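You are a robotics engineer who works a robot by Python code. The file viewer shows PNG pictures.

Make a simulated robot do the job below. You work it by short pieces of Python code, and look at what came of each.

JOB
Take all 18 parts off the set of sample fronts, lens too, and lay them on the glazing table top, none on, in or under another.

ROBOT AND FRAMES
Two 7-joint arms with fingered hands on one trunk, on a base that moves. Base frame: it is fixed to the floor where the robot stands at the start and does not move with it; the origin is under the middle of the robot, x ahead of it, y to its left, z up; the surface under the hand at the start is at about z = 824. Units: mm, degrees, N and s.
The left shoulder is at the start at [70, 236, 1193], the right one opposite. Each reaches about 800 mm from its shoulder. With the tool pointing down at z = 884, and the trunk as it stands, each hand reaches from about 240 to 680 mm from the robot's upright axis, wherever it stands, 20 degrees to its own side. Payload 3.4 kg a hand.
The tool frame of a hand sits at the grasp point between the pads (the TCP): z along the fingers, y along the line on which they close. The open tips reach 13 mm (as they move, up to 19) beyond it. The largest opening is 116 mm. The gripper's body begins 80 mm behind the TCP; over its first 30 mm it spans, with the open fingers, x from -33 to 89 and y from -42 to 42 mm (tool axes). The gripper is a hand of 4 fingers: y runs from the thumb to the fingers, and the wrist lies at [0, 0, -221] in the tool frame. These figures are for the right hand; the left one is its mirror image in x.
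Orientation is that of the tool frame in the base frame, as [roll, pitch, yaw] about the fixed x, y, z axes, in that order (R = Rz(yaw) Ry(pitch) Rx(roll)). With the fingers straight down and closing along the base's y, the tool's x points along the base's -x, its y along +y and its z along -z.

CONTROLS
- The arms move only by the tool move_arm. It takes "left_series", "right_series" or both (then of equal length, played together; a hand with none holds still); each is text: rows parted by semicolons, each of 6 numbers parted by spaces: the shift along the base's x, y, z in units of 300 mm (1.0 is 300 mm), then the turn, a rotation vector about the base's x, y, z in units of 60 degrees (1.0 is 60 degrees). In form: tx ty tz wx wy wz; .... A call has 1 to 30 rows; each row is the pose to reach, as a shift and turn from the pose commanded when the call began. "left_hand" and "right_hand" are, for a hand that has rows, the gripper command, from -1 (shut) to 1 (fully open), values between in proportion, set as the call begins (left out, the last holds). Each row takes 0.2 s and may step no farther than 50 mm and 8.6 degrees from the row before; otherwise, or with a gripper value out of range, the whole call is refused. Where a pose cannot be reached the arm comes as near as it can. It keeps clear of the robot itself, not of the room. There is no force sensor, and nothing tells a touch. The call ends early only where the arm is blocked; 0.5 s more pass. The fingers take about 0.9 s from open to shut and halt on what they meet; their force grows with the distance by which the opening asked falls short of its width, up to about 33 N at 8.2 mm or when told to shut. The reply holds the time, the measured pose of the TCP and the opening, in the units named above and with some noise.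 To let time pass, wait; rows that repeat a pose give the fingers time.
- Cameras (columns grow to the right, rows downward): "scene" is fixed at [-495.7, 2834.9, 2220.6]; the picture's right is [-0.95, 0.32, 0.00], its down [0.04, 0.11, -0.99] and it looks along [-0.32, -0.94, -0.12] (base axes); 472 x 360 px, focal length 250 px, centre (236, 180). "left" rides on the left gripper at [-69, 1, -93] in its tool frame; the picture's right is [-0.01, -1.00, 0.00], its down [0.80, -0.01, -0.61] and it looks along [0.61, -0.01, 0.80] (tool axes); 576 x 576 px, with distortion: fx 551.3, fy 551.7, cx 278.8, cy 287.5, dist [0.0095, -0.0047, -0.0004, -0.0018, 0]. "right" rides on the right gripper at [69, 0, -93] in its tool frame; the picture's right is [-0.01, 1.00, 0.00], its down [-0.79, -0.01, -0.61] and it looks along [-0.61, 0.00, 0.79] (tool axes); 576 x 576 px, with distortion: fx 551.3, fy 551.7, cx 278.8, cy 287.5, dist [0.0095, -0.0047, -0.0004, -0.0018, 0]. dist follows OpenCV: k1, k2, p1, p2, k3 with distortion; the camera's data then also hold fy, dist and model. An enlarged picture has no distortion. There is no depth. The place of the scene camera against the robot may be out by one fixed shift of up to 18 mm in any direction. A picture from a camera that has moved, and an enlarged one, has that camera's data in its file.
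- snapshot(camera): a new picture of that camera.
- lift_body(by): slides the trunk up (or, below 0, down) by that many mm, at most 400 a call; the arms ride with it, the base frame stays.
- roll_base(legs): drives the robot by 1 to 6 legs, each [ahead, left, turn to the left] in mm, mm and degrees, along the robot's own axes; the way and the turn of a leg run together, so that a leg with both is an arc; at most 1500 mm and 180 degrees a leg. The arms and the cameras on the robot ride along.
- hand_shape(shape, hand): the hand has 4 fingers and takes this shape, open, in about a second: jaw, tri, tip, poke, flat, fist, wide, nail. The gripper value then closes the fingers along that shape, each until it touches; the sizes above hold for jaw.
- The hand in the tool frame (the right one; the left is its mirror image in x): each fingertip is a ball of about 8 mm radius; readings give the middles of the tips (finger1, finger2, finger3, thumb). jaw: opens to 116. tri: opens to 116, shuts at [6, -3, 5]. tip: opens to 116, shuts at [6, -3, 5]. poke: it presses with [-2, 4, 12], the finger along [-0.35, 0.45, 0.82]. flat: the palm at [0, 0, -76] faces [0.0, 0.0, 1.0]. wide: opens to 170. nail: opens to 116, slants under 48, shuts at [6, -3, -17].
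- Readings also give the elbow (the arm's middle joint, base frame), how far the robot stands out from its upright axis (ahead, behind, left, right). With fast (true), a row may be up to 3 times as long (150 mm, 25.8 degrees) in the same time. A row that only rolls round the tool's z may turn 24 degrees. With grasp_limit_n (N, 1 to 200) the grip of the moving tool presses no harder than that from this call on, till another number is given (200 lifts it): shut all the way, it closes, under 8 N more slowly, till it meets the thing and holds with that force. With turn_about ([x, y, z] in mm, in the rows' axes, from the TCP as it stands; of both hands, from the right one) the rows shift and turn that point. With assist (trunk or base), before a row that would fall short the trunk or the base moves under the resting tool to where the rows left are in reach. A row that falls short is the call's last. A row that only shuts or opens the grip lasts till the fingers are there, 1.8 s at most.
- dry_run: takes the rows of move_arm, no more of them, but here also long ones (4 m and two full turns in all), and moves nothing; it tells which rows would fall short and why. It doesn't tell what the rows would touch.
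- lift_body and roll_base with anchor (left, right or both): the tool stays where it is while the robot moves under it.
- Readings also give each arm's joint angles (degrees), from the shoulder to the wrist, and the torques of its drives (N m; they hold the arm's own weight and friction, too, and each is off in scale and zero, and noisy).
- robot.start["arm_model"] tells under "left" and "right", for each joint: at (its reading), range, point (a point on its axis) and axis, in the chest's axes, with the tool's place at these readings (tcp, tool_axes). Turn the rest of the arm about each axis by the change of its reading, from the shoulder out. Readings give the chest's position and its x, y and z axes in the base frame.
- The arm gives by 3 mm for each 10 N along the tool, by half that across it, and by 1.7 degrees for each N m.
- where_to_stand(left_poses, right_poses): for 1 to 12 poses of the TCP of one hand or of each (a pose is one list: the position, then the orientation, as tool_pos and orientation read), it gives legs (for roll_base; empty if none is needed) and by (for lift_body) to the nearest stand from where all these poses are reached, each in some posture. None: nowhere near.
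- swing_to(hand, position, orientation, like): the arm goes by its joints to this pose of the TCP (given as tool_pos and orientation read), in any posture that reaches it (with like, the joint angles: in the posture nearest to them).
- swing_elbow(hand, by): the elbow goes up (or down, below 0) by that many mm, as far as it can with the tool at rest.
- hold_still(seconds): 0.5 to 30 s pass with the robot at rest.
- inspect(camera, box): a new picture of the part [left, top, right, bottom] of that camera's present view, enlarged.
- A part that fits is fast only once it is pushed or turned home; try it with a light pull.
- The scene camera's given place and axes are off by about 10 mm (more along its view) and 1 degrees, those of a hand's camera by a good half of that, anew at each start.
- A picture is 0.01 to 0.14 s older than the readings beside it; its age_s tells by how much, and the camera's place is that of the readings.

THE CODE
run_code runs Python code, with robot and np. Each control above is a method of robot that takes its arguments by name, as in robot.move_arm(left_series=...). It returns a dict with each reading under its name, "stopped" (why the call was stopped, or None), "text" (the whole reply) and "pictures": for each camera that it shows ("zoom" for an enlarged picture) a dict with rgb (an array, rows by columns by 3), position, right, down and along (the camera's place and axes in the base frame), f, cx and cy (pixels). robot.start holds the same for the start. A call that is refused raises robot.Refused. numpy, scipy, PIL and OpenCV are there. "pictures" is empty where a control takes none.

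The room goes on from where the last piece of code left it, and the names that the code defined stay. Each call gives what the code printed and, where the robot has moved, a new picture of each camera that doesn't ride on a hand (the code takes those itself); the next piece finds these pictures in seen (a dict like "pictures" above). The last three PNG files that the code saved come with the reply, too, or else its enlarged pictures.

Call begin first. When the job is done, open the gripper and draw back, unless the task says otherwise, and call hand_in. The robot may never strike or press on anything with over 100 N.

Request:
begin()

```text
The code runs in /workdir/runs/start0.
time_s: 0.0
left_tool_pos: [566.9, 58.3, 1129.8]
left_orientation: [179.9, -0.1, -179.9]
left_grip_width: 115.7
left_shape: jaw
left_fingertips: [[-18.6, 66.0, 4.6], [18.9, 65.8, 4.8], [18.9, -65.6, 4.1], [-19.0, -65.8, 4.9]]
left_joint angles: [98.2, 5.5, -69.0, 49.8, -98.0, 111.8, -45.8]
left_joint torques: [13.78, -0.07, 4.15, 0.07, -0.21, -0.05, 0.27]
left_elbow: [340.4, 235.7, 1240.4]
right_tool_pos: [355.9, -314.6, 1060.2]
right_orientation: [180.0, 0.0, -180.0]
right_grip_width: 116.1
right_shape: jaw
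right_fingertips: [[19.4, 65.8, 5.4], [-19.2, 66.2, 5.2], [-18.2, -66.3, 4.6], [19.4, -66.4, 5.3]]
right_joint angles: [44.6, 74.5, -22.5, 127.8, -84.6, 114.9, 137.8]
right_joint torques: [7.34, 6.97, 5.54, 0.3, 0.04, 0.0, 0.04]
right_elbow: [145.7, -494.1, 1151.5]
trunk travel left (down, up): [-700.0, 240.0]
robot x, y, heading: [1.0, -4.6, -0.1]
stands out: [662.0, 263.0, 310.0, 572.0]
chest position: [3.5, -2.1, 1193.6]
chest axes: [[1.0, 0.0, -0.0028], [0.0, 1.0, 0.0012], [0.0028, -0.0012, 1.0]]
at 0 s; pictures: scene
```

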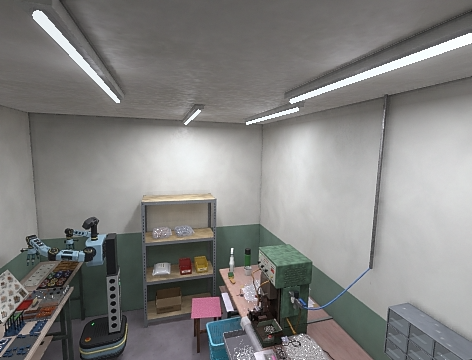

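```python
from PIL import Image
import os
def save(p,name):
    Image.fromarray(np.asarray(p['rgb']).astype(np.uint8)).save(name)
r=robot.snapshot(camera='left'); pl=r['pictures']['left']; save(pl,'l.png')
r=robot.snapshot(camera='right'); pr=r['pictures']['right']; save(pr,'r.png')
r=robot.inspect(camera='scene',box=[0,200,160,360]); save(r['pictures']['zoom'],'z.png')
print({k:v for k,v in pl.items() if k!='rgb'})
print({k:v for k,v in pr.items() if k!='rgb'})
print(r['text'])
print(robot.start.keys())
print(robot.start['arm_model'])
```

```text
{'position': array([ 635.8,   57.6, 1221.6]), 'right': array([ 9.5e-03, -1.0e+00, -4.0e-04]), 'down': array([-0.7933, -0.0077,  0.6088]), 'along': array([-0.6088, -0.0055, -0.7933]), 'f': 551.3, 'cx': 278.8, 'cy': 287.5, 'fy': 551.7, 'dist': array([ 0.0095, -0.0047, -0.0004, -0.0018,  0.    ]), 'model': 'radial', 'age_s': 0.111}
{'position': array([ 287.2, -312.7, 1153.1]), 'right': array([0.0103, 1.    , 0.001 ]), 'down': array([ 0.7954, -0.0088,  0.606 ]), 'along': array([ 0.606 , -0.0054, -0.7954]), 'f': 551.3, 'cx': 278.8, 'cy': 287.5, 'fy': 551.7, 'dist': array([ 0.0095, -0.0047, -0.0004, -0.0018,  0.    ]), 'model': 'radial', 'age_s': 0.128}
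2.25 times; it has an f, cx and cy of its own
dict_keys(['stopped', 'text', 'time_s', 'left_tool_pos', 'left_orientation', 'left_grip_width', 'left_shape', 'left_fingertips', 'left_joint angles', 'left_joint torques', 'left_elbow', 'right_tool_pos', 'right_orientation', 'right_grip_width', 'right_shape', 'right_fingertips', 'right_joint angles', 'right_joint torques', 'right_elbow', 'trunk travel left (down, up)', 'robot x, y, heading', 'stands out', 'chest position', 'chest axes', 'pictures', 'arm_model'])
{'left': {'at': [98.19, 5.55, -68.99, 49.84, -98.05, 111.78, -45.75], 'range': [[-66.0, 170.0], [-23.0, 147.0], [-147.0, 147.0], [2.0, 144.0], [-164.0, 164.0], [-115.0, 115.0], [-172.0, 172.0]], 'point': [[66.7, 170.7, 0.1], [66.7, 237.6, 0.0], [147.5, 245.5, 11.8], [337.1, 237.4, 50.0], [422.4, 193.9, 82.8], [559.4, 60.3, 160.2], [559.6, 60.2, 105.2]], 'axis': [[0.0, -1.0, 0.0012], [-0.1452, 0.0012, 0.9894], [-0.9848, -0.0968, -0.1444], [0.1698, -0.358, -0.9182], [-0.6636, 0.6473, -0.3751], [0.6977, 0.7164, 0.0021], [-0.0046, 0.0015, 1.0]], 'slides': [False, False, False, False, False, False, False], 'tcp': [560.4, 59.9, -61.2], 'tool_axes': [[-1.0, -0.0001, -0.0046], [-0.0001, 1.0, -0.0015], [0.0046, -0.0015, -1.0]]}, 'right': {'at': [44.6, 74.46, -22.47, 127.82, -84.63, 114.94, 137.77], 'range': [[-66.0, 170.0], [-23.0, 147.0], [-147.0, 147.0], [2.0, 144.0], [-164.0, 164.0], [-115.0, 115.0], [-172.0, 172.0]], 'point': [[66.7, -167.7, 0.5], [66.7, -234.6, 0.6], [82.2, -313.7, -14.9], [144.5, -495.2, -40.0], [223.9, -449.9, 3.7], [349.3, -311.2, 91.0], [349.5, -311.3, 36.0]], 'axis': [[0.0, -1.0, 0.0012], [-0.71, -0.0009, -0.7042], [0.1887, -0.9637, -0.189], [-0.3555, -0.2465, 0.9016], [0.6074, 0.6722, 0.4233], [-0.7406, 0.672, -0.0044], [0.0045, -0.0017, -1.0]], 'slides':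 [False, False, False, False, False, False, False], 'tcp': [350.2, -311.6, -130.4], 'tool_axes': [[-1.0, -0.0002, -0.0045], [-0.0002, 1.0, -0.0017], [0.0045, -0.0017, -1.0]]}}
at 0 s; pictures: l.png, r.png, z.png
```

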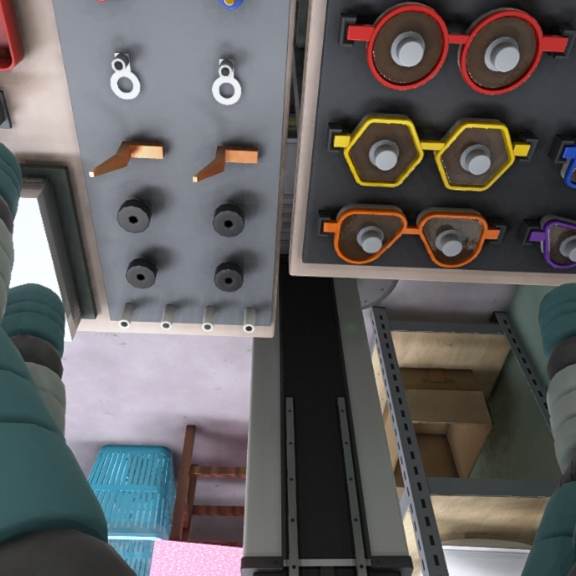

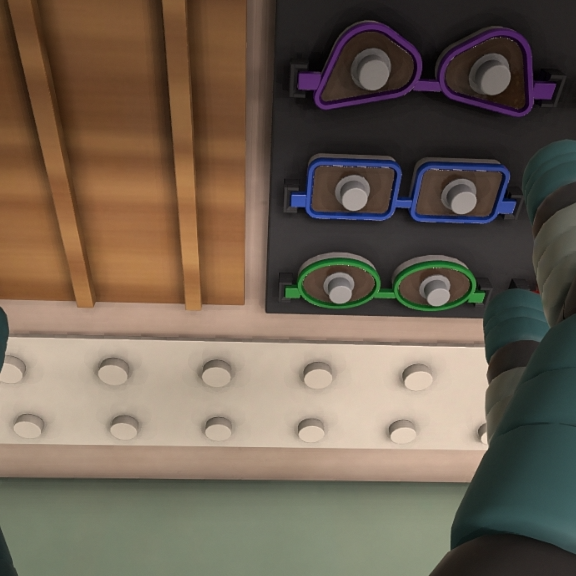

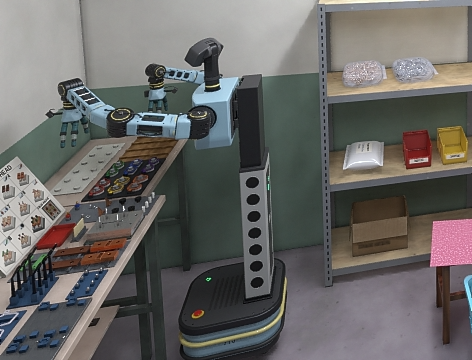

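```python
r=robot.inspect(camera='scene',box=[0,240,90,330]); save(r['pictures']['zoom'],'z1.png')
r=robot.inspect(camera='scene',box=[0,280,90,360]); save(r['pictures']['zoom'],'z2.png')
r=robot.inspect(camera='scene',box=[180,230,360,360]); save(r['pictures']['zoom'],'z3.png')
print(r['pictures']['zoom']['rgb'].shape)
```

```text
(360, 472, 3)
at 0 s; pictures: z1.png, z2.png, z3.png
```

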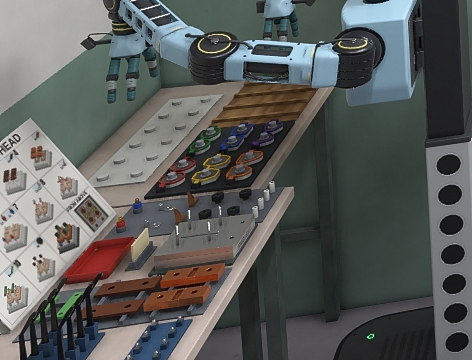

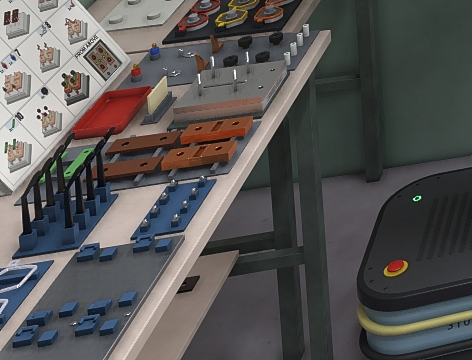

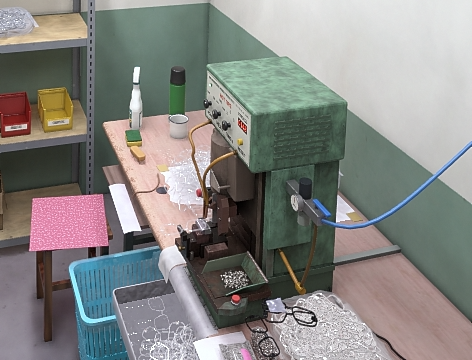

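```python
import cv2, time
from scipy.spatial.transform import Rotation as Rot
def proj(p,P):
    P=np.asarray(P,float); d=P-p['position']
    x=d@p['right']; y=d@p['down']; z=d@p['along']
    z=np.where(z<1e-3,np.nan,z)
    x=x/z; y=y/z
    if 'dist' in p and p['dist'] is not None:
        k1,k2,p1,p2,k3=p['dist']; r2=x*x+y*y
        rad=1+k1*r2+k2*r2**2+k3*r2**3
        x,y=x*rad+2*p1*x*y+p2*(r2+2*x*x), y*rad+p1*(r2+2*y*y)+2*p2*x*y
        x=np.where(r2>1.5,np.nan,x)
    return np.stack([p['f']*x+p['cx'],p.get('fy',p['f'])*y+p['cy']],-1)
def ray(p,u,v):
    x=(u-p['cx'])/p['f']; y=(v-p['cy'])/p.get('fy',p['f'])
    if 'dist' in p and p['dist'] is not None:
        x,y=cv2.undistortPoints(np.array([[[x,y]]],float),np.eye(3),np.array(p['dist'],float))[0,0]
    d=x*p['right']+y*p['down']+p['along']; return d/np.linalg.norm(d)
def onz(p,u,v,z):
    d=ray(p,u,v); return p['position']+d*(z-p['position'][2])/d[2]
def tri(obs):
    A=np.zeros((3,3)); b=np.zeros(3)
    for p,u,v in obs:
        d=ray(p,u,v); M=np.eye(3)-np.outer(d,d); A+=M; b+=M@p['position']
    X=np.linalg.solve(A,b)
    return X,[np.round(proj(p,X)-[u,v],1) for p,u,v in obs]
def ortho(p,z,x0,x1,y0,y1,s=1.0):
    # picture: up = +x, left = +y
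    xs=x1-np.arange(int((x1-x0)*s))/s; ys=y1-np.arange(int((y1-y0)*s))/s
    X,Y=np.meshgrid(xs,ys,indexing='ij')
    uv=np.nan_to_num(proj(p,np.stack([X,Y,np.full_like(X,z)],-1)),nan=-10).astype(np.float32)
    return cv2.remap(np.asarray(p['rgb']).astype(np.uint8),uv[...,0],uv[...,1],cv2.INTER_CUBIC)
def grid(im,x0,x1,y0,y1,s=1.0,step=50,lines=True):
    im=im.copy()
    for x in range(int(np.ceil(x0/step))*step,int(x1)+1,step):
        r_=int(round((x1-x)*s)); cv2.line(im,(0,r_),(im.shape[1] if lines else 10,r_),(0,255,255),1); cv2.putText(im,str(x),(2,r_-2),0,0.4,(255,255,0),1)
    for y in range(int(np.ceil(y0/step))*step,int(y1)+1,step):
        c=int(round((y1-y)*s)); cv2.line(im,(c,0),(c,im.shape[0] if lines else 10),(0,255,255),1); cv2.putText(im,str(y),(c+2,12),0,0.4,(255,255,0),1)
    return im
def sv(im,name): Image.fromarray(im).save(name)
a=ortho(pl,824,200,900,-700,300); b=ortho(pr,824,200,900,-700,300)
m=np.where(b.sum(2,keepdims=True)>0,b,a)
sv(grid(m,200,900,-700,300,lines=False),'m.png')
print(r.keys())
```

```text
dict_keys(['stopped', 'text', '2.62 times; it has an f, cx and cy of its own', 'pictures'])
at 0 s; pictures: m.png
```

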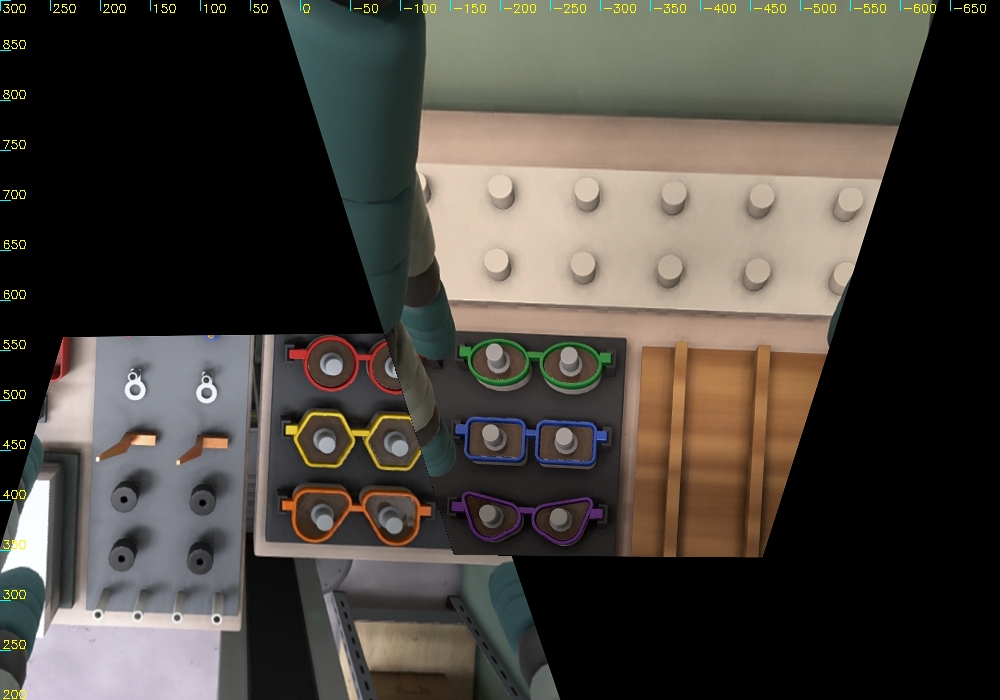

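```python
last=dict(robot.start)
def RM(rpy): return Rot.from_euler('xyz',rpy,degrees=True).as_matrix()
def RPY(R): return Rot.from_matrix(R).as_euler('xyz',degrees=True)
cmd={h:(np.array(last[h+'_tool_pos'],float),RM(last[h+'_orientation'])) for h in('left','right')}
def upd(r):
    global last
    if 'left_tool_pos' in r: last=r
    return r
def meas(h): return np.array(last[h+'_tool_pos'],float),RM(last[h+'_orientation'])
def sync(hs=('left','right')):
    for h in hs: cmd[h]=meas(h)
def rows_for(h,wps,step=40,astep=7.5,hold=0):
    p0,R0=cmd[h]; out=[]; pa,Ra=p0,R0
    for p,R in wps:
        p=np.array(p,float); R=Ra if R is None else R
        rv=Rot.from_matrix(R@Ra.T).as_rotvec()
        n=max(1,int(np.ceil(max(np.linalg.norm(p-pa)/step,np.degrees(np.linalg.norm(rv))/astep)-1e-9)))
        for i in range(1,n+1):
            out.append((pa+(p-pa)*i/n,Rot.from_rotvec(rv*i/n).as_matrix()@Ra))
        pa,Ra=p,R
    out+= [out[-1]]*hold
    return out
def ser(h,poses):
    p0,R0=cmd[h]
    return '; '.join(' '.join('%.5f'%v for v in np.r_[(p-p0)/300,np.degrees(Rot.from_matrix(R@R0.T).as_rotvec())/60]) for p,R in poses)
def st(h):
    print(h,last[h+'_tool_pos'],last[h+'_orientation'],'w',last[h+'_grip_width'],'q',last[h+'_joint angles'],'t',last['time_s'])
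def path(h,wps,step=40,astep=7.5,grip=None,hold=0,quiet=False,**kw):
    poses=rows_for(h,wps,step,astep,hold)
    while poses:
        ch,poses=poses[:30],poses[30:]
        a={h+'_series':ser(h,ch)}
        if grip is not None: a[h+'_hand']=float(grip)
        r=upd(robot.move_arm(**a,**kw))
        cmd[h]=ch[-1]
        p,R=meas(h); e=np.linalg.norm(p-ch[-1][0]); ea=np.degrees(np.linalg.norm(Rot.from_matrix(R@ch[-1][1].T).as_rotvec()))
        if r['stopped'] or e>6 or ea>3:
            print('!! stopped',r['stopped'],'err',round(e,1),round(ea,1)); print(r['text'][:600])
            if r['stopped'] or e>15: sync([h]); break
    if not quiet: st(h)
    return r
def go(h,p,R=None,**kw): return path(h,[(p,R)],**kw)
def dry(h,wps):
    poses=[(np.array(p,float),cmd[h][1] if R is None else R) for p,R in wps]
    r=robot.dry_run(**{h+'_series':ser(h,poses)}); return r['text']
def snap(h,name=None):
    p=robot.snapshot(camera=h)['pictures'][h]
    if name: save(p,name)
    return p
def Rz(a): return Rot.from_euler('z',a,degrees=True).as_matrix()
def Ry(a): return Rot.from_euler('y',a,degrees=True).as_matrix()
def Rx(a): return Rot.from_euler('x',a,degrees=True).as_matrix()
D=np.diag([-1.,1,-1])
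for p,R in [([450,-520,1150],D),([450,-520,1150],Ry(20)@D),([450,-600,1150],Rz(-30)@D),([500,-500,1150],Ry(30)@D)]:
    print(dry('right',[(p,R)]))
```

```text
every row is in reach
right fingertips at the last pose, as now bent (base frame): [[430.0, -453.0, 1146.0], [468.0, -453.0, 1146.0], [468.0, -585.0, 1146.0], [430.0, -585.0, 1146.0]]
every row is in reach
right fingertips at the last pose, as now bent (base frame): [[429.0, -453.0, 1152.0], [465.0, -453.0, 1139.0], [465.0, -585.0, 1139.0], [429.0, -585.0, 1152.0]]
every row is in reach
right fingertips at the last pose, as now bent (base frame): [[465.0, -532.0, 1146.0], [498.0, -551.0, 1146.0], [432.0, -665.0, 1146.0], [399.0, -646.0, 1146.0]]
right hand would fall short: row 1 (row 1: joint 3, 6 at its end (1 is at the shoulder); short by 49.0 mm and 6.0 degrees; no clear posture reaches the last pose from here; it does with the base 100.0 mm ahead and 0.0 to the left; it does with the tool turned by [0.0, -30.0, 0.0] degrees about the base axes; with assist the robot looks for a place from which the rows are in reach)
right fingertips at the last pose, as now bent (base frame): [[480.0, -433.0, 1156.0], [513.0, -433.0, 1137.0], [513.0, -565.0, 1137.0], [480.0, -565.0, 1156.0]]
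at 0 s; pictures: scene
```

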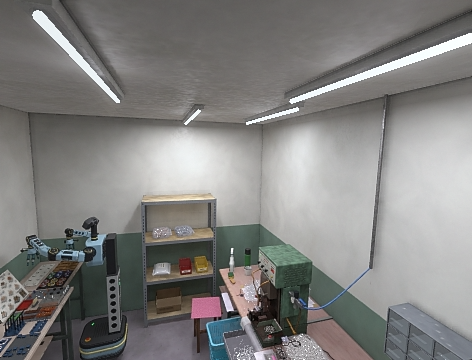

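```python
go('right',[380,-520,1150],D)
p1=snap('right','a.png')
go('right',[400,-560,1150],Rz(-25)@Ry(10)@D)
p2=snap('right','b.png')
a=ortho(p1,824,200,900,-1100,-100); b=ortho(p2,824,200,900,-1100,-100)
m=np.where(b.sum(2,keepdims=True)>0,b,a)
sv(grid(m,200,900,-1100,-100,lines=False),'m.png')
```

```text
right [379.6, -519.8, 1152.0] [179.9, 0.0, -180.0] w 116.1 q [161.5, 84.5, -135.2, 89.4, -84.5, 116.1, 93.6] t 4.2
right [400.6, -559.8, 1152.3] [-180.0, -10.3, 154.8] w 116.1 q [144.8, 68.8, -134.1, 62.0, -76.1, 115.3, 103.5] t 5.6
at 6 s; pictures: scene, a.png, b.png, m.png
```

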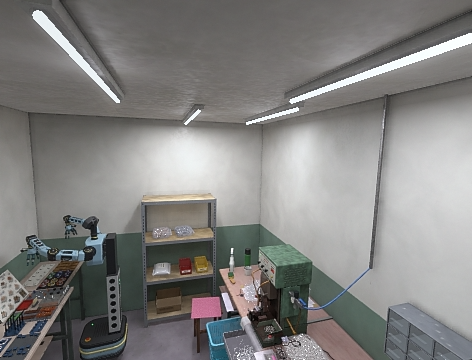

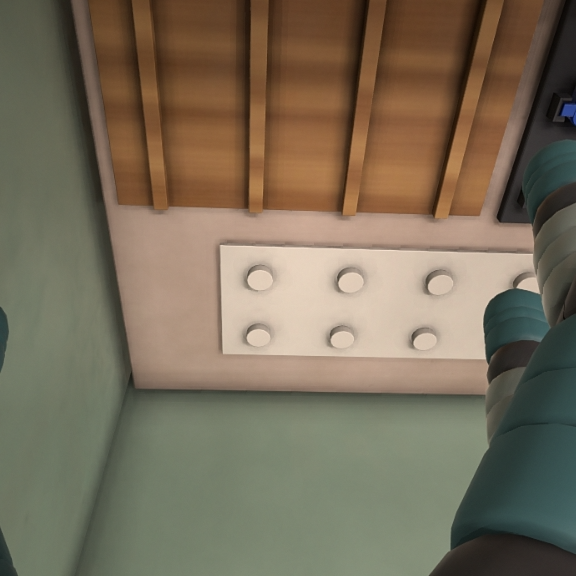

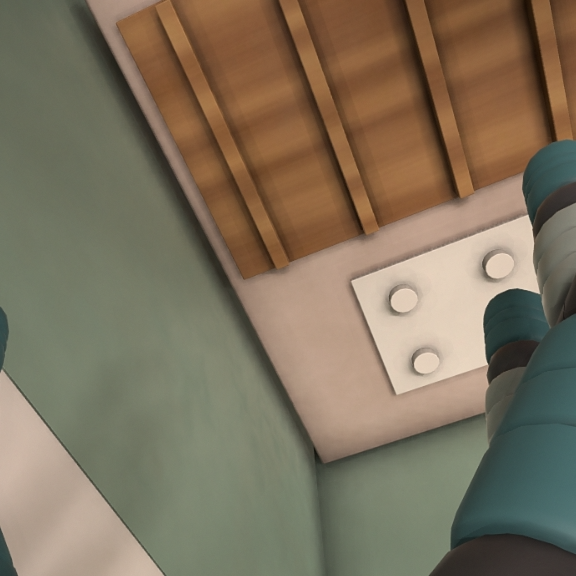

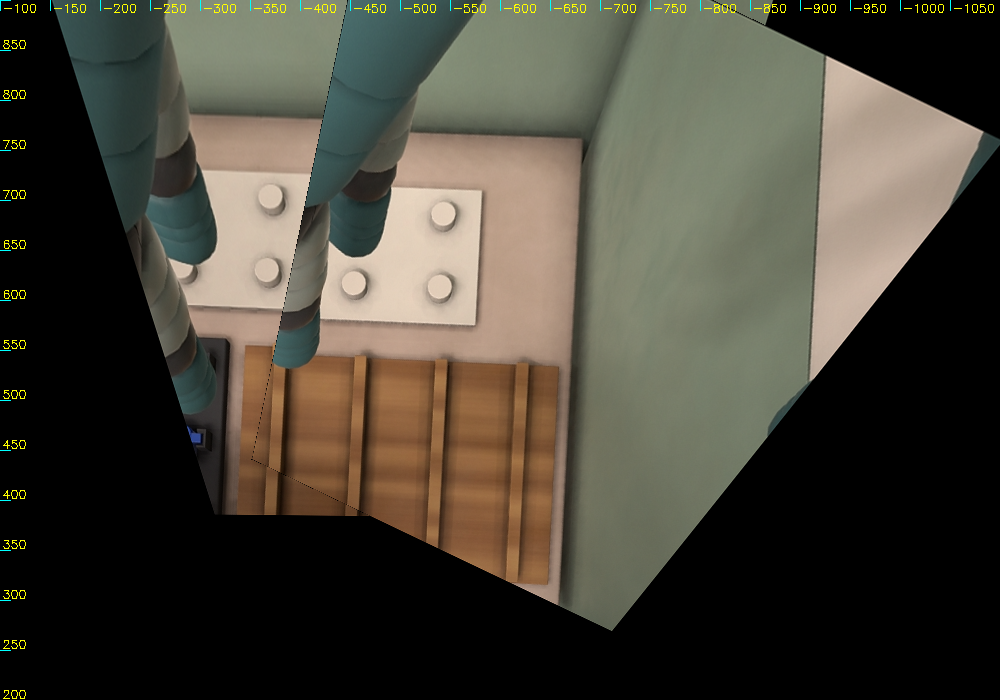

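```python
print(last['right_elbow'],last['stands out'])
go('right',[380,-330,1130],D)
p3=snap('right','a.png')
print(last['right_elbow'],last['stands out'])
print(dry('left',[([450,250,1130],D@Rz(180))]))
go('left',[480,230,1130],None)
go('right',[380,-100,1130],D)
p4=snap('right','b.png')
print(last['right_elbow'],last['stands out'])
ims=[ortho(p,824,250,850,-750,200) for p in (p1,p3,p4)]
m=ims[0].copy(); m[:,:650]=ims[1][:,:650]; m[:,:410]=ims[2][:,:410]
sv(grid(m,250,850,-750,200,lines=False),'m.png')
```

```text
[155.5, -484.6, 1288.7] [662.0, 263.0, 312.0, 639.0]
right [378.1, -330.9, 1133.8] [-180.0, 0.0, -179.9] w 116.1 q [146.4, 75.5, -122.3, 116.2, -68.4, 104.7, 129.6] t 7.4
[132.9, -494.9, 1267.3] [662.0, 263.0, 311.0, 566.0]
every row is in reach
left fingertips at the last pose, as now bent (base frame): [[429.0, 184.0, 1125.0], [467.0, 184.0, 1125.0], [467.0, 316.0, 1125.0], [429.0, 316.0, 1125.0]]
left [479.2, 230.5, 1126.4] [179.9, -0.1, -179.9] w 115.7 q [105.9, 49.5, -84.4, 94.9, -77.9, 106.6, -42.3] t 9.9
right [379.5, -100.7, 1132.4] [179.8, -0.1, -180.0] w 116.1 q [136.2, 35.9, -111.2, 112.8, -53.2, 84.4, 158.0] t 12.5
[241.6, -373.6, 1364.3] [575.0, 263.0, 494.0, 443.0]
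at 12 s; pictures: scene, a.png, b.png, m.png
```

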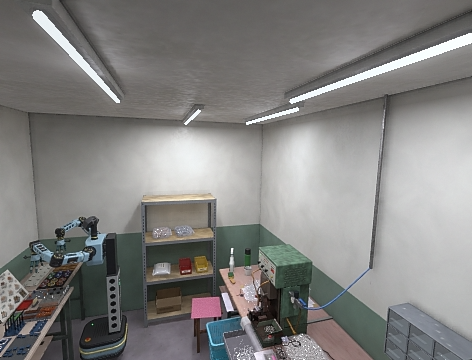

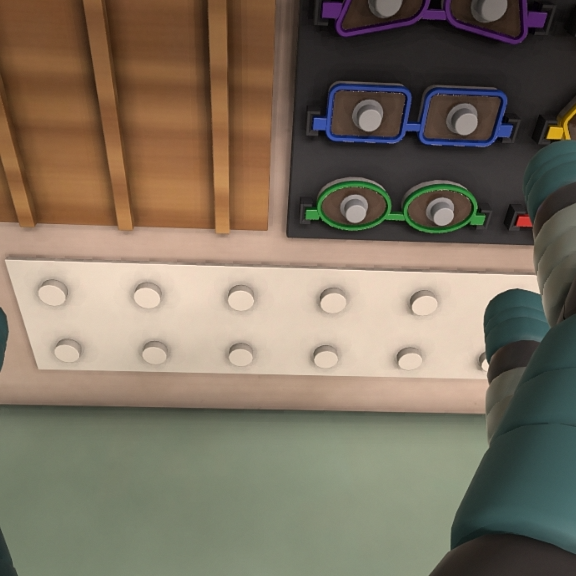

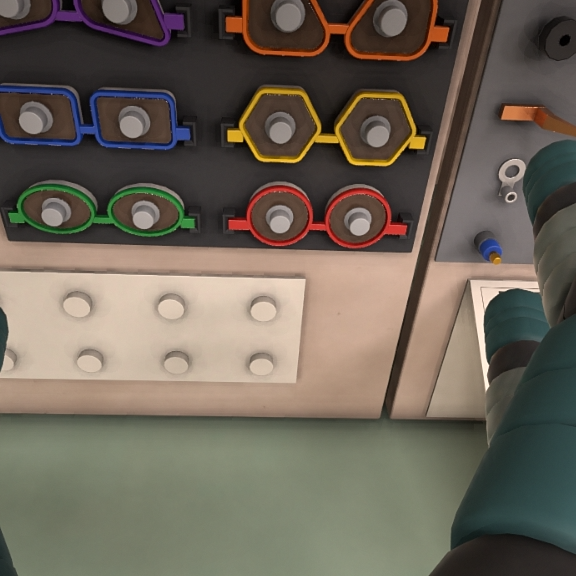

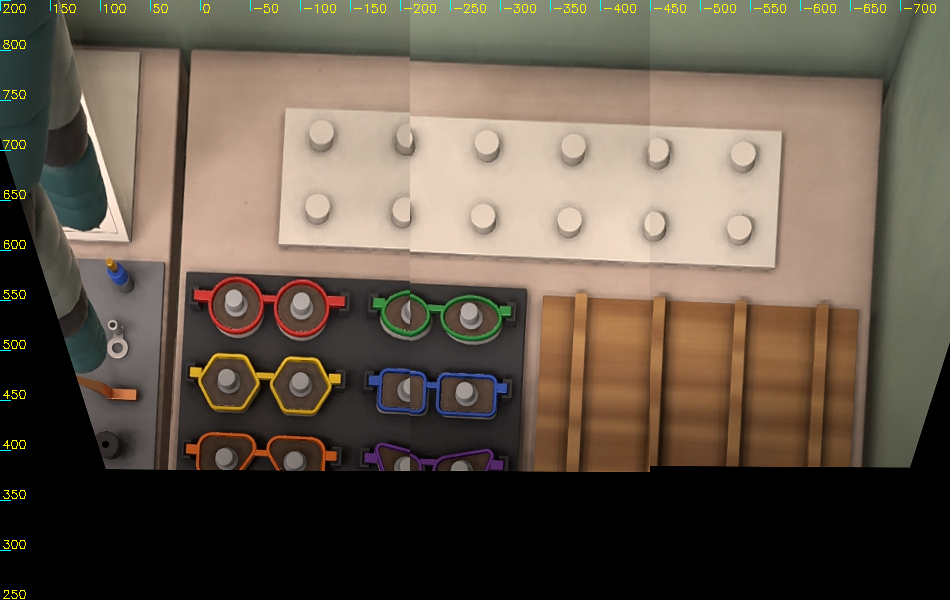

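```python
def zoom(h,box,name=None):
    p=robot.inspect(camera=h,box=[int(b) for b in box])['pictures']['zoom']
    if name: save(p,name)
    return p
z1=zoom('right',[215,60,435,280],'z1.png')
z2=zoom('right',[0,60,220,280],'z2.png')
z3=zoom('right',[215,160,325,270],'z3.png')
print({k:v for k,v in z1.items() if k!='rgb'})
```

```text
{'position': array([ 310.9, -100.7, 1226.3]), 'right': array([0.0072, 1.    , 0.0022]), 'down': array([ 0.7963, -0.007 ,  0.6049]), 'along': array([ 0.6048, -0.0026, -0.7963]), 'f': 1442.7, 'cx': 166.8, 'cy': 594.7, 'age_s': 0.139}
at 12 s; pictures: z1.png, z2.png, z3.png
```

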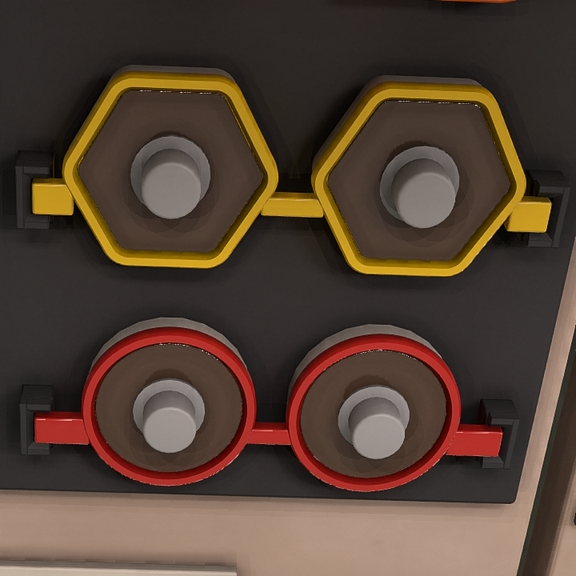

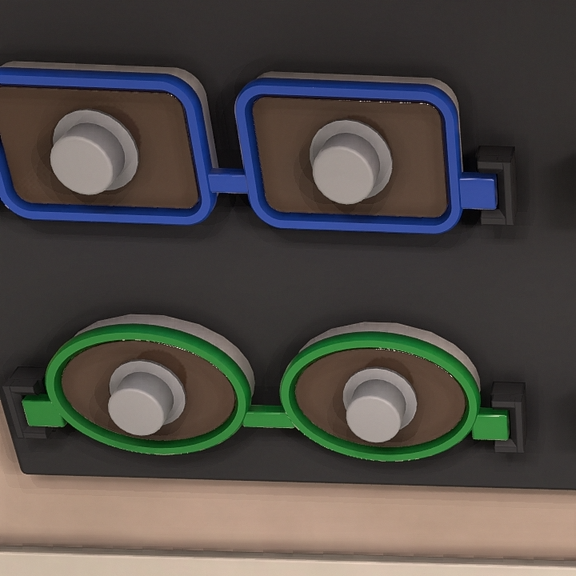

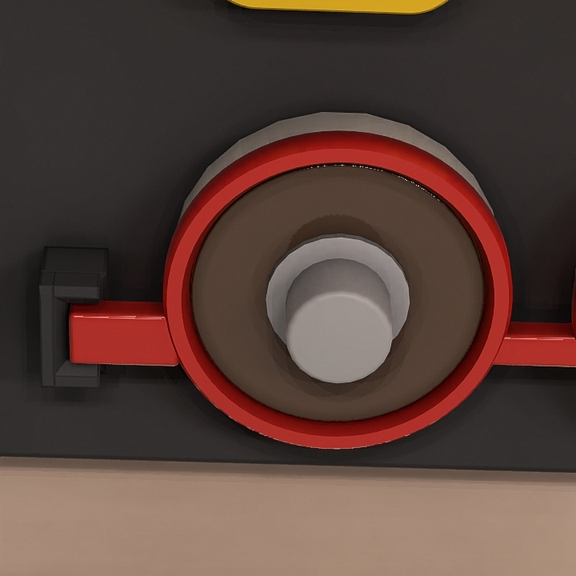

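```python
CAMT={'right':np.array([69,0,-93.]),'left':np.array([-69,1,-93.])}
ALT={'right':np.array([-0.61,0,0.79]),'left':np.array([0.61,0,0.8])}
def look(h,target,dist,R):
    a=R@ALT[h]; a/=np.linalg.norm(a)
    return np.array(target,float)-a*dist-R@CAMT[h],R
views=[look('right',[480,-160,835],300,Ry(25)@D),
       look('right',[500,-160,835],330,Rz(45)@Ry(10)@D),
       look('right',[500,-160,835],330,Rz(90)@Ry(5)@D),
       look('right',[450,-160,835],330,Rz(135)@Ry(15)@D),
       look('right',[430,-160,835],320,Rz(179)@Ry(30)@D),
       ]
for v in views: print(np.round(v[0]),dry('right',[v]).split('\n')[0])
print(dry('right',views))
```

```text
[ 437. -160. 1014.] every row is in reach
[ 428. -232. 1024.] every row is in reach
[ 500. -278. 1014.] every row is in reach
[ 510. -220. 1032.] every row is in reach
[ 459. -161. 1037.] every row is in reach
every row is in reach
right fingertips at the last pose, as now bent (base frame): [[477.0, -227.0, 1044.0], [444.0, -226.0, 1025.0], [447.0, -94.0, 1025.0], [479.0, -95.0, 1044.0]]
at 12 s; pictures: scene
```

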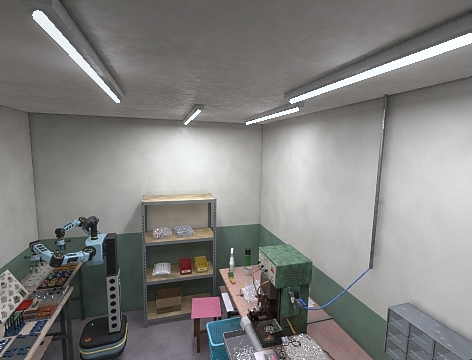

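```python
cal=[]
def shot(h):
    r=upd(robot.hold_still(seconds=0.5))
    r=robot.snapshot(camera=h); p=r['pictures'][h]; p['tool']=meas(h); p['hand']=h
    return p
for v in views:
    go('right',*v); print('   elbow',last['right_elbow'],last['stands out'])
    cal.append(shot('right'))
print(robot.snapshot(camera='right').keys())
sv(np.hstack([c['rgb'] for c in cal[:3]]),'a.png'); sv(np.hstack([c['rgb'] for c in cal[3:]]),'b.png')
for c in cal:
    p,R=c['tool']; print(np.round(R.T@(c['position']-p),2),np.round(R.T@c['along'],4),np.round(R.T@c['right'],4))
```

```text
right [434.9, -162.5, 1015.8] [179.7, -25.0, -179.9] w 116.1 q [113.0, 31.7, -119.7, 85.8, -50.7, 92.9, 134.2] t 14.5
   elbow [301.1, -358.7, 1285.4] [590.0, 263.0, 494.0, 435.0]
right [429.2, -232.0, 1025.0] [179.7, -10.0, -135.0] w 116.1 q [120.6, 48.8, -119.4, 107.9, -71.2, 89.0, 97.3] t 17.6
   elbow [248.8, -424.8, 1294.9] [575.0, 263.0, 494.0, 500.0]
right [498.4, -277.4, 1016.7] [-180.0, -5.0, -90.1] w 116.1 q [116.3, 50.8, -117.9, 96.2, -78.3, 84.7, 40.9] t 20.1
   elbow [247.8, -429.9, 1274.6] [576.0, 263.0, 494.0, 507.0]
right [509.6, -218.3, 1032.9] [179.8, -14.9, -45.0] w 116.1 q [117.3, 43.5, -115.5, 103.3, -87.1, 82.9, 11.1] t 22.5
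   elbow [269.7, -405.1, 1291.7] [584.0, 263.0, 494.0, 479.0]
right [457.4, -160.9, 1040.0] [-179.9, -30.1, -1.1] w 116.1 q [122.3, 52.4, -116.6, 132.4, -106.5, 71.6, -6.5] t 25.0
   elbow [236.3, -437.6, 1291.2] [575.0, 263.0, 494.0, 507.0]
dict_keys(['stopped', 'text', 'taken', 'pictures'])
[ 67.73   1.43 -94.37] [-0.6058 -0.0043  0.7955] [-7.7e-03  1.0e+00 -5.0e-04]
[ 68.56   2.04 -93.2 ] [-0.6062 -0.0055  0.7953] [-0.0118  0.9999 -0.0021]
[ 68.99  -1.35 -92.14] [-0.6085 -0.0053  0.7935] [-8.000e-03  9.999e-01  5.000e-04]
[ 70.86   0.96 -92.98] [-0.6055 -0.0049  0.7959] [-8.6e-03  1.0e+00 -3.0e-04]
[ 69.75   0.87 -92.96] [-0.609  -0.0039  0.7933] [-0.0102  1.     -0.0028]
at 25 s; pictures: scene, a.png, b.png
```

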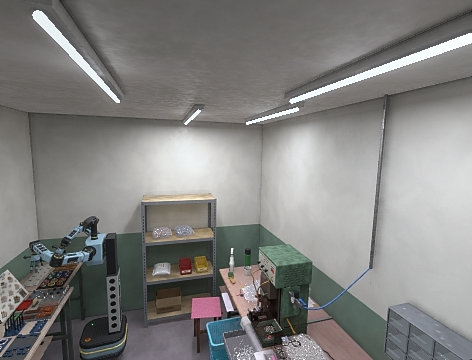

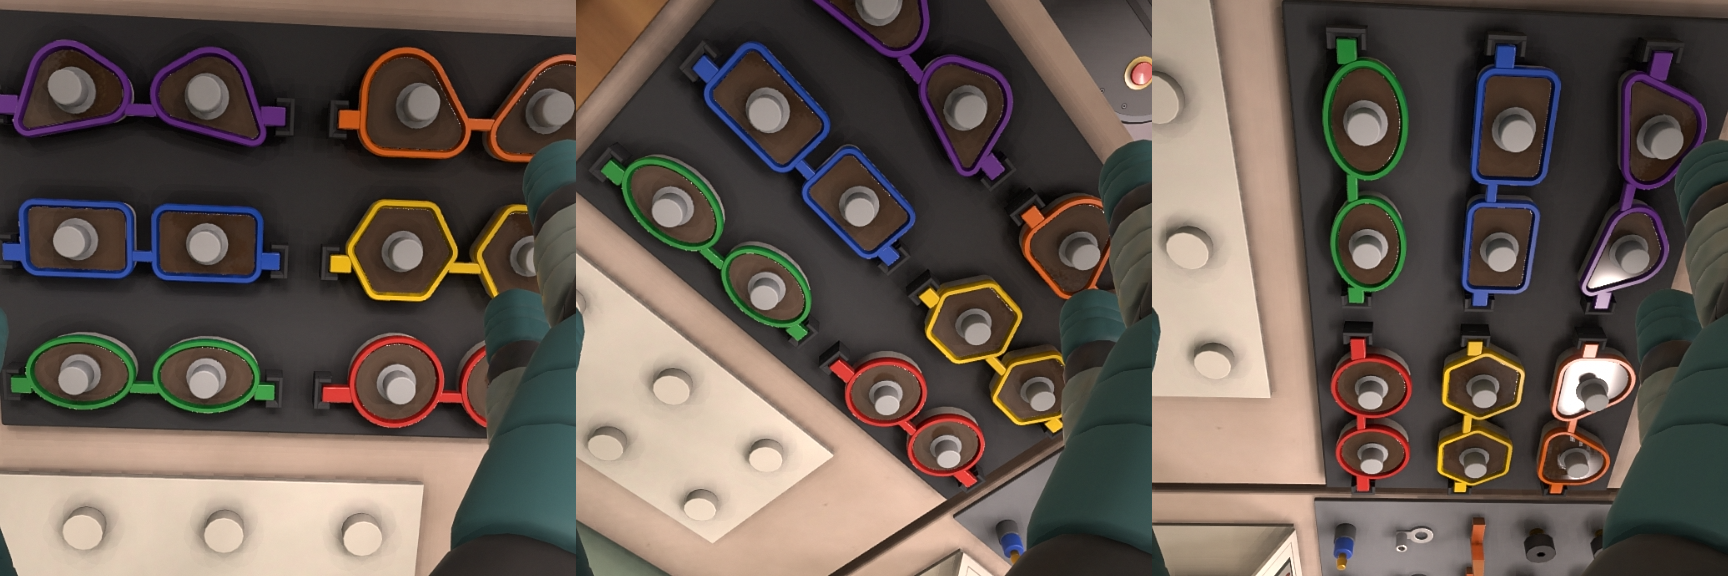

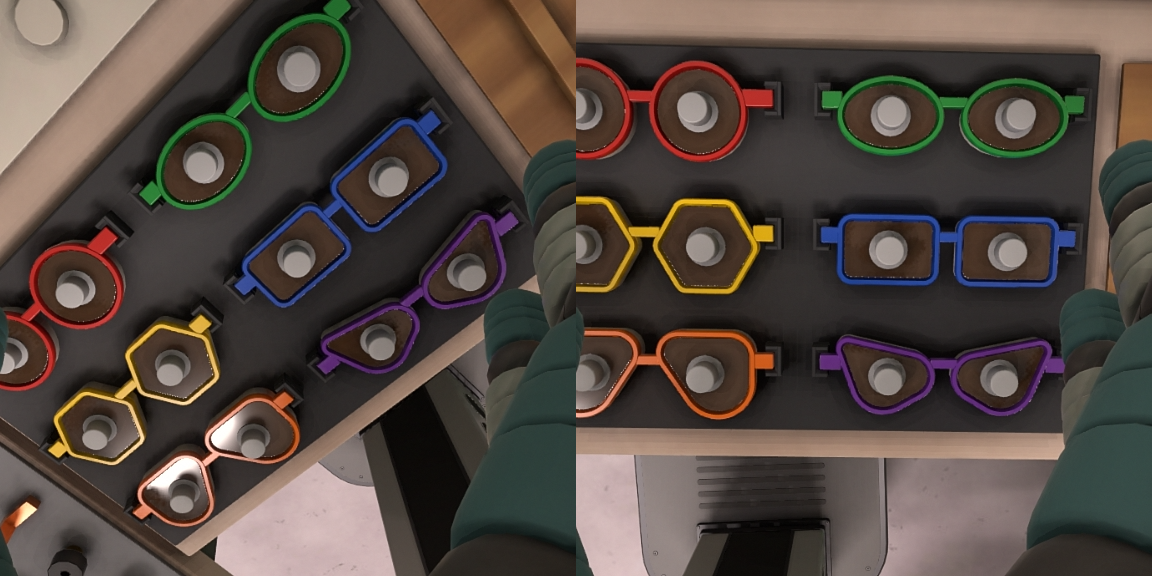

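```python
for i in range(3):
    p=snap('right'); print(p['position'],p['along'])
K0={'pR':[(0,68,86),(4,427,381),(3,467,273)],'pL':[(0,203,92),(1,391,105),(4,312,379),(3,380,344)],
'oR':[(0,421,102),(1,510,250),(4,128,377),(3,253,442)],'oL':[(2,425,466),(3,181,498)],
'bR':[(0,71,240),(1,188,113),(2,365,130),(4,434,252),(3,390,180)],'bL':[(0,205,246),(1,285,205),(2,351,252),(4,312,249),(3,296,260)],
'yR':[(0,403,254),(1,400,327),(2,332,393),(4,126,245),(3,171,370)],'yL':[(1,467,395),(2,323,465),(3,96,433)],
'gR':[(0,75,376),(1,92,207),(2,211,125),(4,441,114),(3,298,69)],'gL':[(0,204,381),(1,190,292),(2,215,250),(4,315,112),(3,200,163)],
'rR':[(0,400,386),(1,310,399),(2,220,394),(4,117,107),(3,70,290)],'rL':[(1,372,452),(2,219,462),(3,8,356)]}
KN={}
for k,o in K0.items():
    X,e=tri([(cal[i],u,v) for i,u,v in o]); KN[k]=X; print(k,np.round(X,1),np.round(np.abs(e).max(),1))
```

```text
[ 471.1 -162.3 1155.4] [-0.1289  0.0078 -0.9917]
[ 471.1 -162.3 1155.4] [-0.1289  0.0078 -0.9917]
[ 471.1 -162.3 1155.4] [-0.1289  0.0078 -0.9917]
pR [ 378.7 -249.5  851.2] 25.5
pL [ 381.  -187.5  845.9] 21.3
oR [385.4 -79.7 843.3] 20.8
oL [ 3.916e+02 -3.000e-01  8.378e+02] 2.7
bR [ 453.7 -257.3  846.5] 21.9
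bL [ 456.7 -189.1  843.5] 21.0
yR [462.4 -85.4 845.6] 21.1
yL [469.1 -12.4 843.1] 8.4
gR [ 528.  -261.7  845.9] 21.0
gL [ 531.8 -192.3  845.1] 19.6
rR [537.4 -84.8 844.5] 18.2
rL [542.4 -26.1 850.5] 8.9
at 25 s; pictures: none, as the robot has not moved
```

```python
from scipy.optimize import least_squares
from scipy.ndimage import map_coordinates, gaussian_filter
HE={'right':np.zeros(6),'left':np.zeros(6)}
def corr(p,he=None):
    if he is None: he=HE[p.get('hand','right')]
    q=dict(p); C=np.stack([p['right'],p['down'],p['along']],1)
    U,_,Vt=np.linalg.svd(C); C=U@Vt
    q['position']=p['position']+C@he[:3]
    C2=C@Rot.from_rotvec(np.radians(he[3:6])).as_matrix()
    q['right'],q['down'],q['along']=C2.T
    return q
def ba(pics,obs,X0,he0,prior=(0.4,0.08)):
    keys=list(obs); n=len(pics)
    def f(x):
        he=x[:6]; dp=x[6:6+6*n].reshape(n,6); X=x[6+6*n:].reshape(-1,3)
        cs=[corr(p,he+dp[i]) for i,p in enumerate(pics)]
        res=[]
        for j,k in enumerate(keys):
            for i,u,v in obs[k]: res.append((proj(cs[i],X[j])-[u,v])/0.4)
        return np.r_[np.concatenate(res),(dp[:,:3]/prior[0]).ravel(),(dp[:,3:]/prior[1]).ravel(),he[:3]/6,he[3:]/0.7]
    x0=np.r_[he0,np.zeros(6*n),np.concatenate([X0[k] for k in keys])]
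    s=least_squares(f,x0,loss='soft_l1',f_scale=2)
    cov=np.linalg.inv(s.jac.T@s.jac)
    nres=sum(len(o) for o in obs.values())*2
    return s.x[:6],s.x[6:6+6*n].reshape(n,6),dict(zip(keys,s.x[6+6*n:].reshape(-1,3))),np.sqrt(np.diag(cov))[:6],np.sqrt(np.mean(s.fun[:nres]**2))*0.4
he,dp,KN,sd,rms=ba(cal,K0,KN,np.zeros(6))
print(np.round(he,2),np.round(sd,2),rms); print(np.round(dp,2))
for k in KN: print(k,np.round(KN[k],1))
HE['right']=he
tiles=[]
for i,c in enumerate(cal):
    q=corr(c,he+dp[i]); row=[]
    for k in ['gL','bL','yR','rR','pL']:
        X=KN[k]; t=ortho(q,X[2],X[0]-16,X[0]+16,X[1]-16,X[1]+16,6)[:190,:190]; cv2.circle(t,(96,96),48,(255,0,0),1); row.append(t)
    tiles.append(np.hstack(row))
sv(np.vstack(tiles),'a.png')
```

```text
[8.81 0.7  3.31 0.22 0.22 0.69] [1.02 1.1  4.08 0.16 0.21 0.48] 0.7933511082670462
[[-0.04 -0.02 -0.14 -0.01  0.02 -0.11]
 [-0.01  0.02  0.4  -0.03 -0.1   0.07]
 [-0.02 -0.26  0.36  0.09  0.06  0.04]
 [ 0.19  0.29 -1.13 -0.1   0.03 -0.02]
 [-0.08 -0.03  0.13  0.05 -0.02  0.01]]
pR [ 373.7 -252.1  843.2]
pL [ 378.  -186.6  845.9]
oR [383.7 -80.8 845.8]
oL [388.6 -14.1 846. ]
bR [ 448.1 -256.5  847. ]
bL [ 451.6 -189.1  844.1]
yR [458.1 -87.1 846.6]
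yL [462.  -16.6 845.1]
gR [ 521.6 -261.4  846.1]
gL [ 525.8 -192.8  845.1]
rR [532.4 -86.3 844.1]
rL [534.  -28.8 849.3]
at 25 s; pictures: a.png
```

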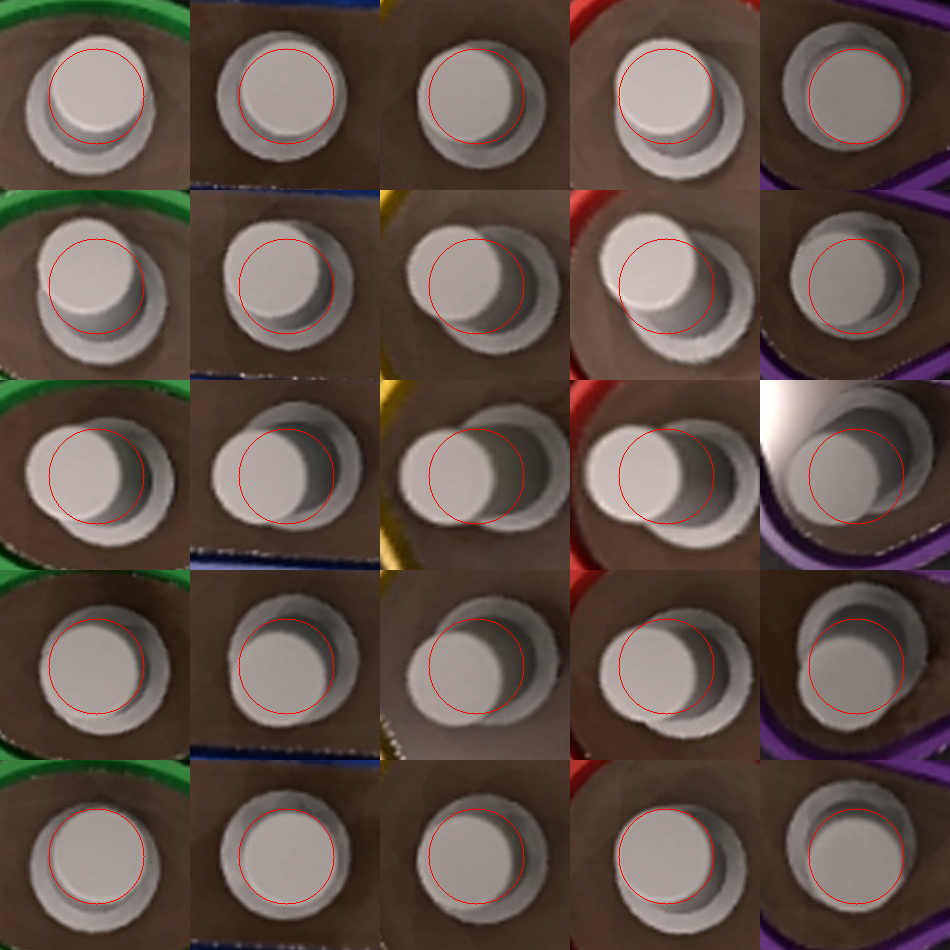

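```python
def finddisc(q,X,rad=7.8,win=7,s=5,dbg=False):
    H=rad+win+3
    t=ortho(q,X[2],X[0]-H,X[0]+H,X[1]-H,X[1]+H,s)
    uv=proj(q,np.array([[X[0]+a*H,X[1]+b*H,X[2]] for a in(-1,1) for b in(-1,1)]))
    uc=proj(q,X); hh,ww=q['rgb'].shape[:2]
    if not np.all(np.isfinite(uc)) or uc.min()<14 or uc[0]>ww-14 or uc[1]>hh-14: return None
    g=t.astype(np.float32).mean(2); g=cv2.GaussianBlur(g,(0,0),1.0)
    n=int((rad+2.5)*s); yy,xx=np.mgrid[-n:n+1,-n:n+1]; rr=np.hypot(xx,yy)/s; an=np.arctan2(yy,xx)
    gx=cv2.Sobel(g,cv2.CV_32F,1,0,ksize=3)/8*s; gy=cv2.Sobel(g,cv2.CV_32F,0,1,ksize=3)/8*s
    sc=np.zeros_like(g); NS=24
    for k in range(NS):
        a=2*np.pi*k/NS; gr=-(gx*np.cos(a)+gy*np.sin(a)); gr=np.sqrt(np.clip(gr,0,None))
        M=np.float32([[1,0,rad*s*np.cos(a)],[0,1,rad*s*np.sin(a)]])
        sc+=cv2.warpAffine(gr,M,g.shape[::-1],flags=cv2.INTER_LINEAR|cv2.WARP_INVERSE_MAP)/NS
    kin=(rr<rad-1.2).astype(np.float32); kin/=kin.sum()
    mu=cv2.filter2D(g,-1,kin); sdv=np.sqrt(np.clip(cv2.filter2D(g*g,-1,kin)-mu*mu,0,None))
    sc2=sc-0.25*sdv
    c=H*s; Y,Xx=np.mgrid[:g.shape[0],:g.shape[1]]; sc2[np.hypot(Y-c,Xx-c)>win*s]=-99
    i,j=np.unravel_index(np.argmax(sc2),sc2.shape)
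    # refine by edge points
    ci,cj=float(i),float(j); R=rad*s
    for it in range(3):
        pts=[];ws=[]
        for a in np.linspace(0,2*np.pi,48,endpoint=False):
            rs=R+np.linspace(-0.9*s,0.9*s,19); pr=map_coordinates(g,[ci+rs*np.sin(a),cj+rs*np.cos(a)],order=1)
            d=-np.gradient(pr,rs)*s; k=np.argmax(d)
            if 0<k<18 and d[k]>4:
                w=np.clip(d-0.6*d[k],0,None); rk=(w*rs).sum()/w.sum(); pts.append((ci+rk*np.sin(a),cj+rk*np.cos(a))); ws.append(min(d[k],30))
        if len(pts)<14: return None
        pts=np.array(pts); ws=np.sqrt(np.array(ws)/30)
        so=least_squares(lambda x:np.r_[ws*(np.hypot(pts[:,0]-x[0],pts[:,1]-x[1])-x[2]),(x[2]-rad*s)*1.0],[ci,cj,R],loss='soft_l1',f_scale=0.6)
        ci,cj,R=so.x
    P=np.array([X[0]+H-ci/s,X[1]+H-cj/s,X[2]])
    tt=t.copy(); cv2.circle(tt,(int(cj*16),int(ci*16)),int(R*16),(255,0,0),1,cv2.LINE_AA,4)
    return dict(P=P,uv=proj(q,P),score=sc[i,j],sd=sdv[i,j],mu=mu[i,j],r=R/s,n=len(pts),img=cv2.resize(tt,(110,110),interpolation=cv2.INTER_AREA),col=t[i,j])
for p in (pr,p1,p2,p3,p4): p['hand']='right'
pics=cal+[pr,p3,p4,p1,p2]
for k in KN: KN[k][2]=850
def collect(pics,XX,rad,dps=None,win=7):
    obs={}; T=[]
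    for k,X in XX.items():
        row=[]; o=[]
        for i,p in enumerate(pics):
            d=finddisc(corr(p,HE[p['hand']]+(dps[i] if dps is not None else 0)),X,rad,win)
            ok=d is not None and d['sd']<5 and d['mu']>90 and d['n']>=24 and np.ptp(d['col'].astype(int))<45
            row.append(d['img'] if ok else np.zeros((110,110,3),np.uint8))
            if ok: o.append((i,*d['uv']))
        if len(o)>=2: obs[k]=o
        T.append(np.hstack(row))
    return obs,np.vstack(T)
obs,T=collect(pics,KN,7.8); sv(T,'a.png')
he,dp,KN2,sd,rms=ba(pics,obs,KN,HE['right'])
print(np.round(he,2),np.round(sd,2),rms); print(np.round(dp,2))
for k in KN2: print(k,np.round(KN2[k],1),len(obs[k]))
```

```text
[5.98 1.33 0.18 0.3  0.78 0.36] [0.52 0.69 1.49 0.1  0.1  0.17] 0.10181806925850186
[[-0.21  0.08 -0.17  0.   -0.02 -0.02]
 [-0.26  0.02 -0.03  0.   -0.03 -0.12]
 [ 0.28 -0.04 -0.48  0.04  0.01  0.07]
 [-0.03  0.34  0.05 -0.12 -0.03  0.02]
 [-0.08 -0.3   0.49  0.06 -0.03 -0.01]
 [-0.03  0.06 -0.08 -0.02  0.01 -0.03]
 [-0.05 -0.    0.05 -0.   -0.02 -0.  ]
 [ 0.45 -0.14  0.18  0.03  0.14  0.07]
 [ 0.    0.    0.    0.   -0.    0.  ]
 [ 0.   -0.    0.    0.    0.    0.  ]]
pR [ 375.2 -252.3  853.1] 5
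pL [ 378.4 -186.7  853.3] 5
oR [383.6 -81.2 853.1] 4
oL [387.  -15.8 853.7] 4
bR [ 448.6 -257.   853.2] 8
bL [ 452.  -189.4  853.2] 8
yR [457.2 -86.4 853.1] 6
yL [460.7 -17.8 853.2] 4
gR [ 522.2 -261.2  853.2] 8
gL [ 525.6 -192.5  853.3] 8
rR [530.9 -87.1 853.1] 6
rL [534.1 -24.5 853.2] 3
at 25 s; pictures: a.png
```

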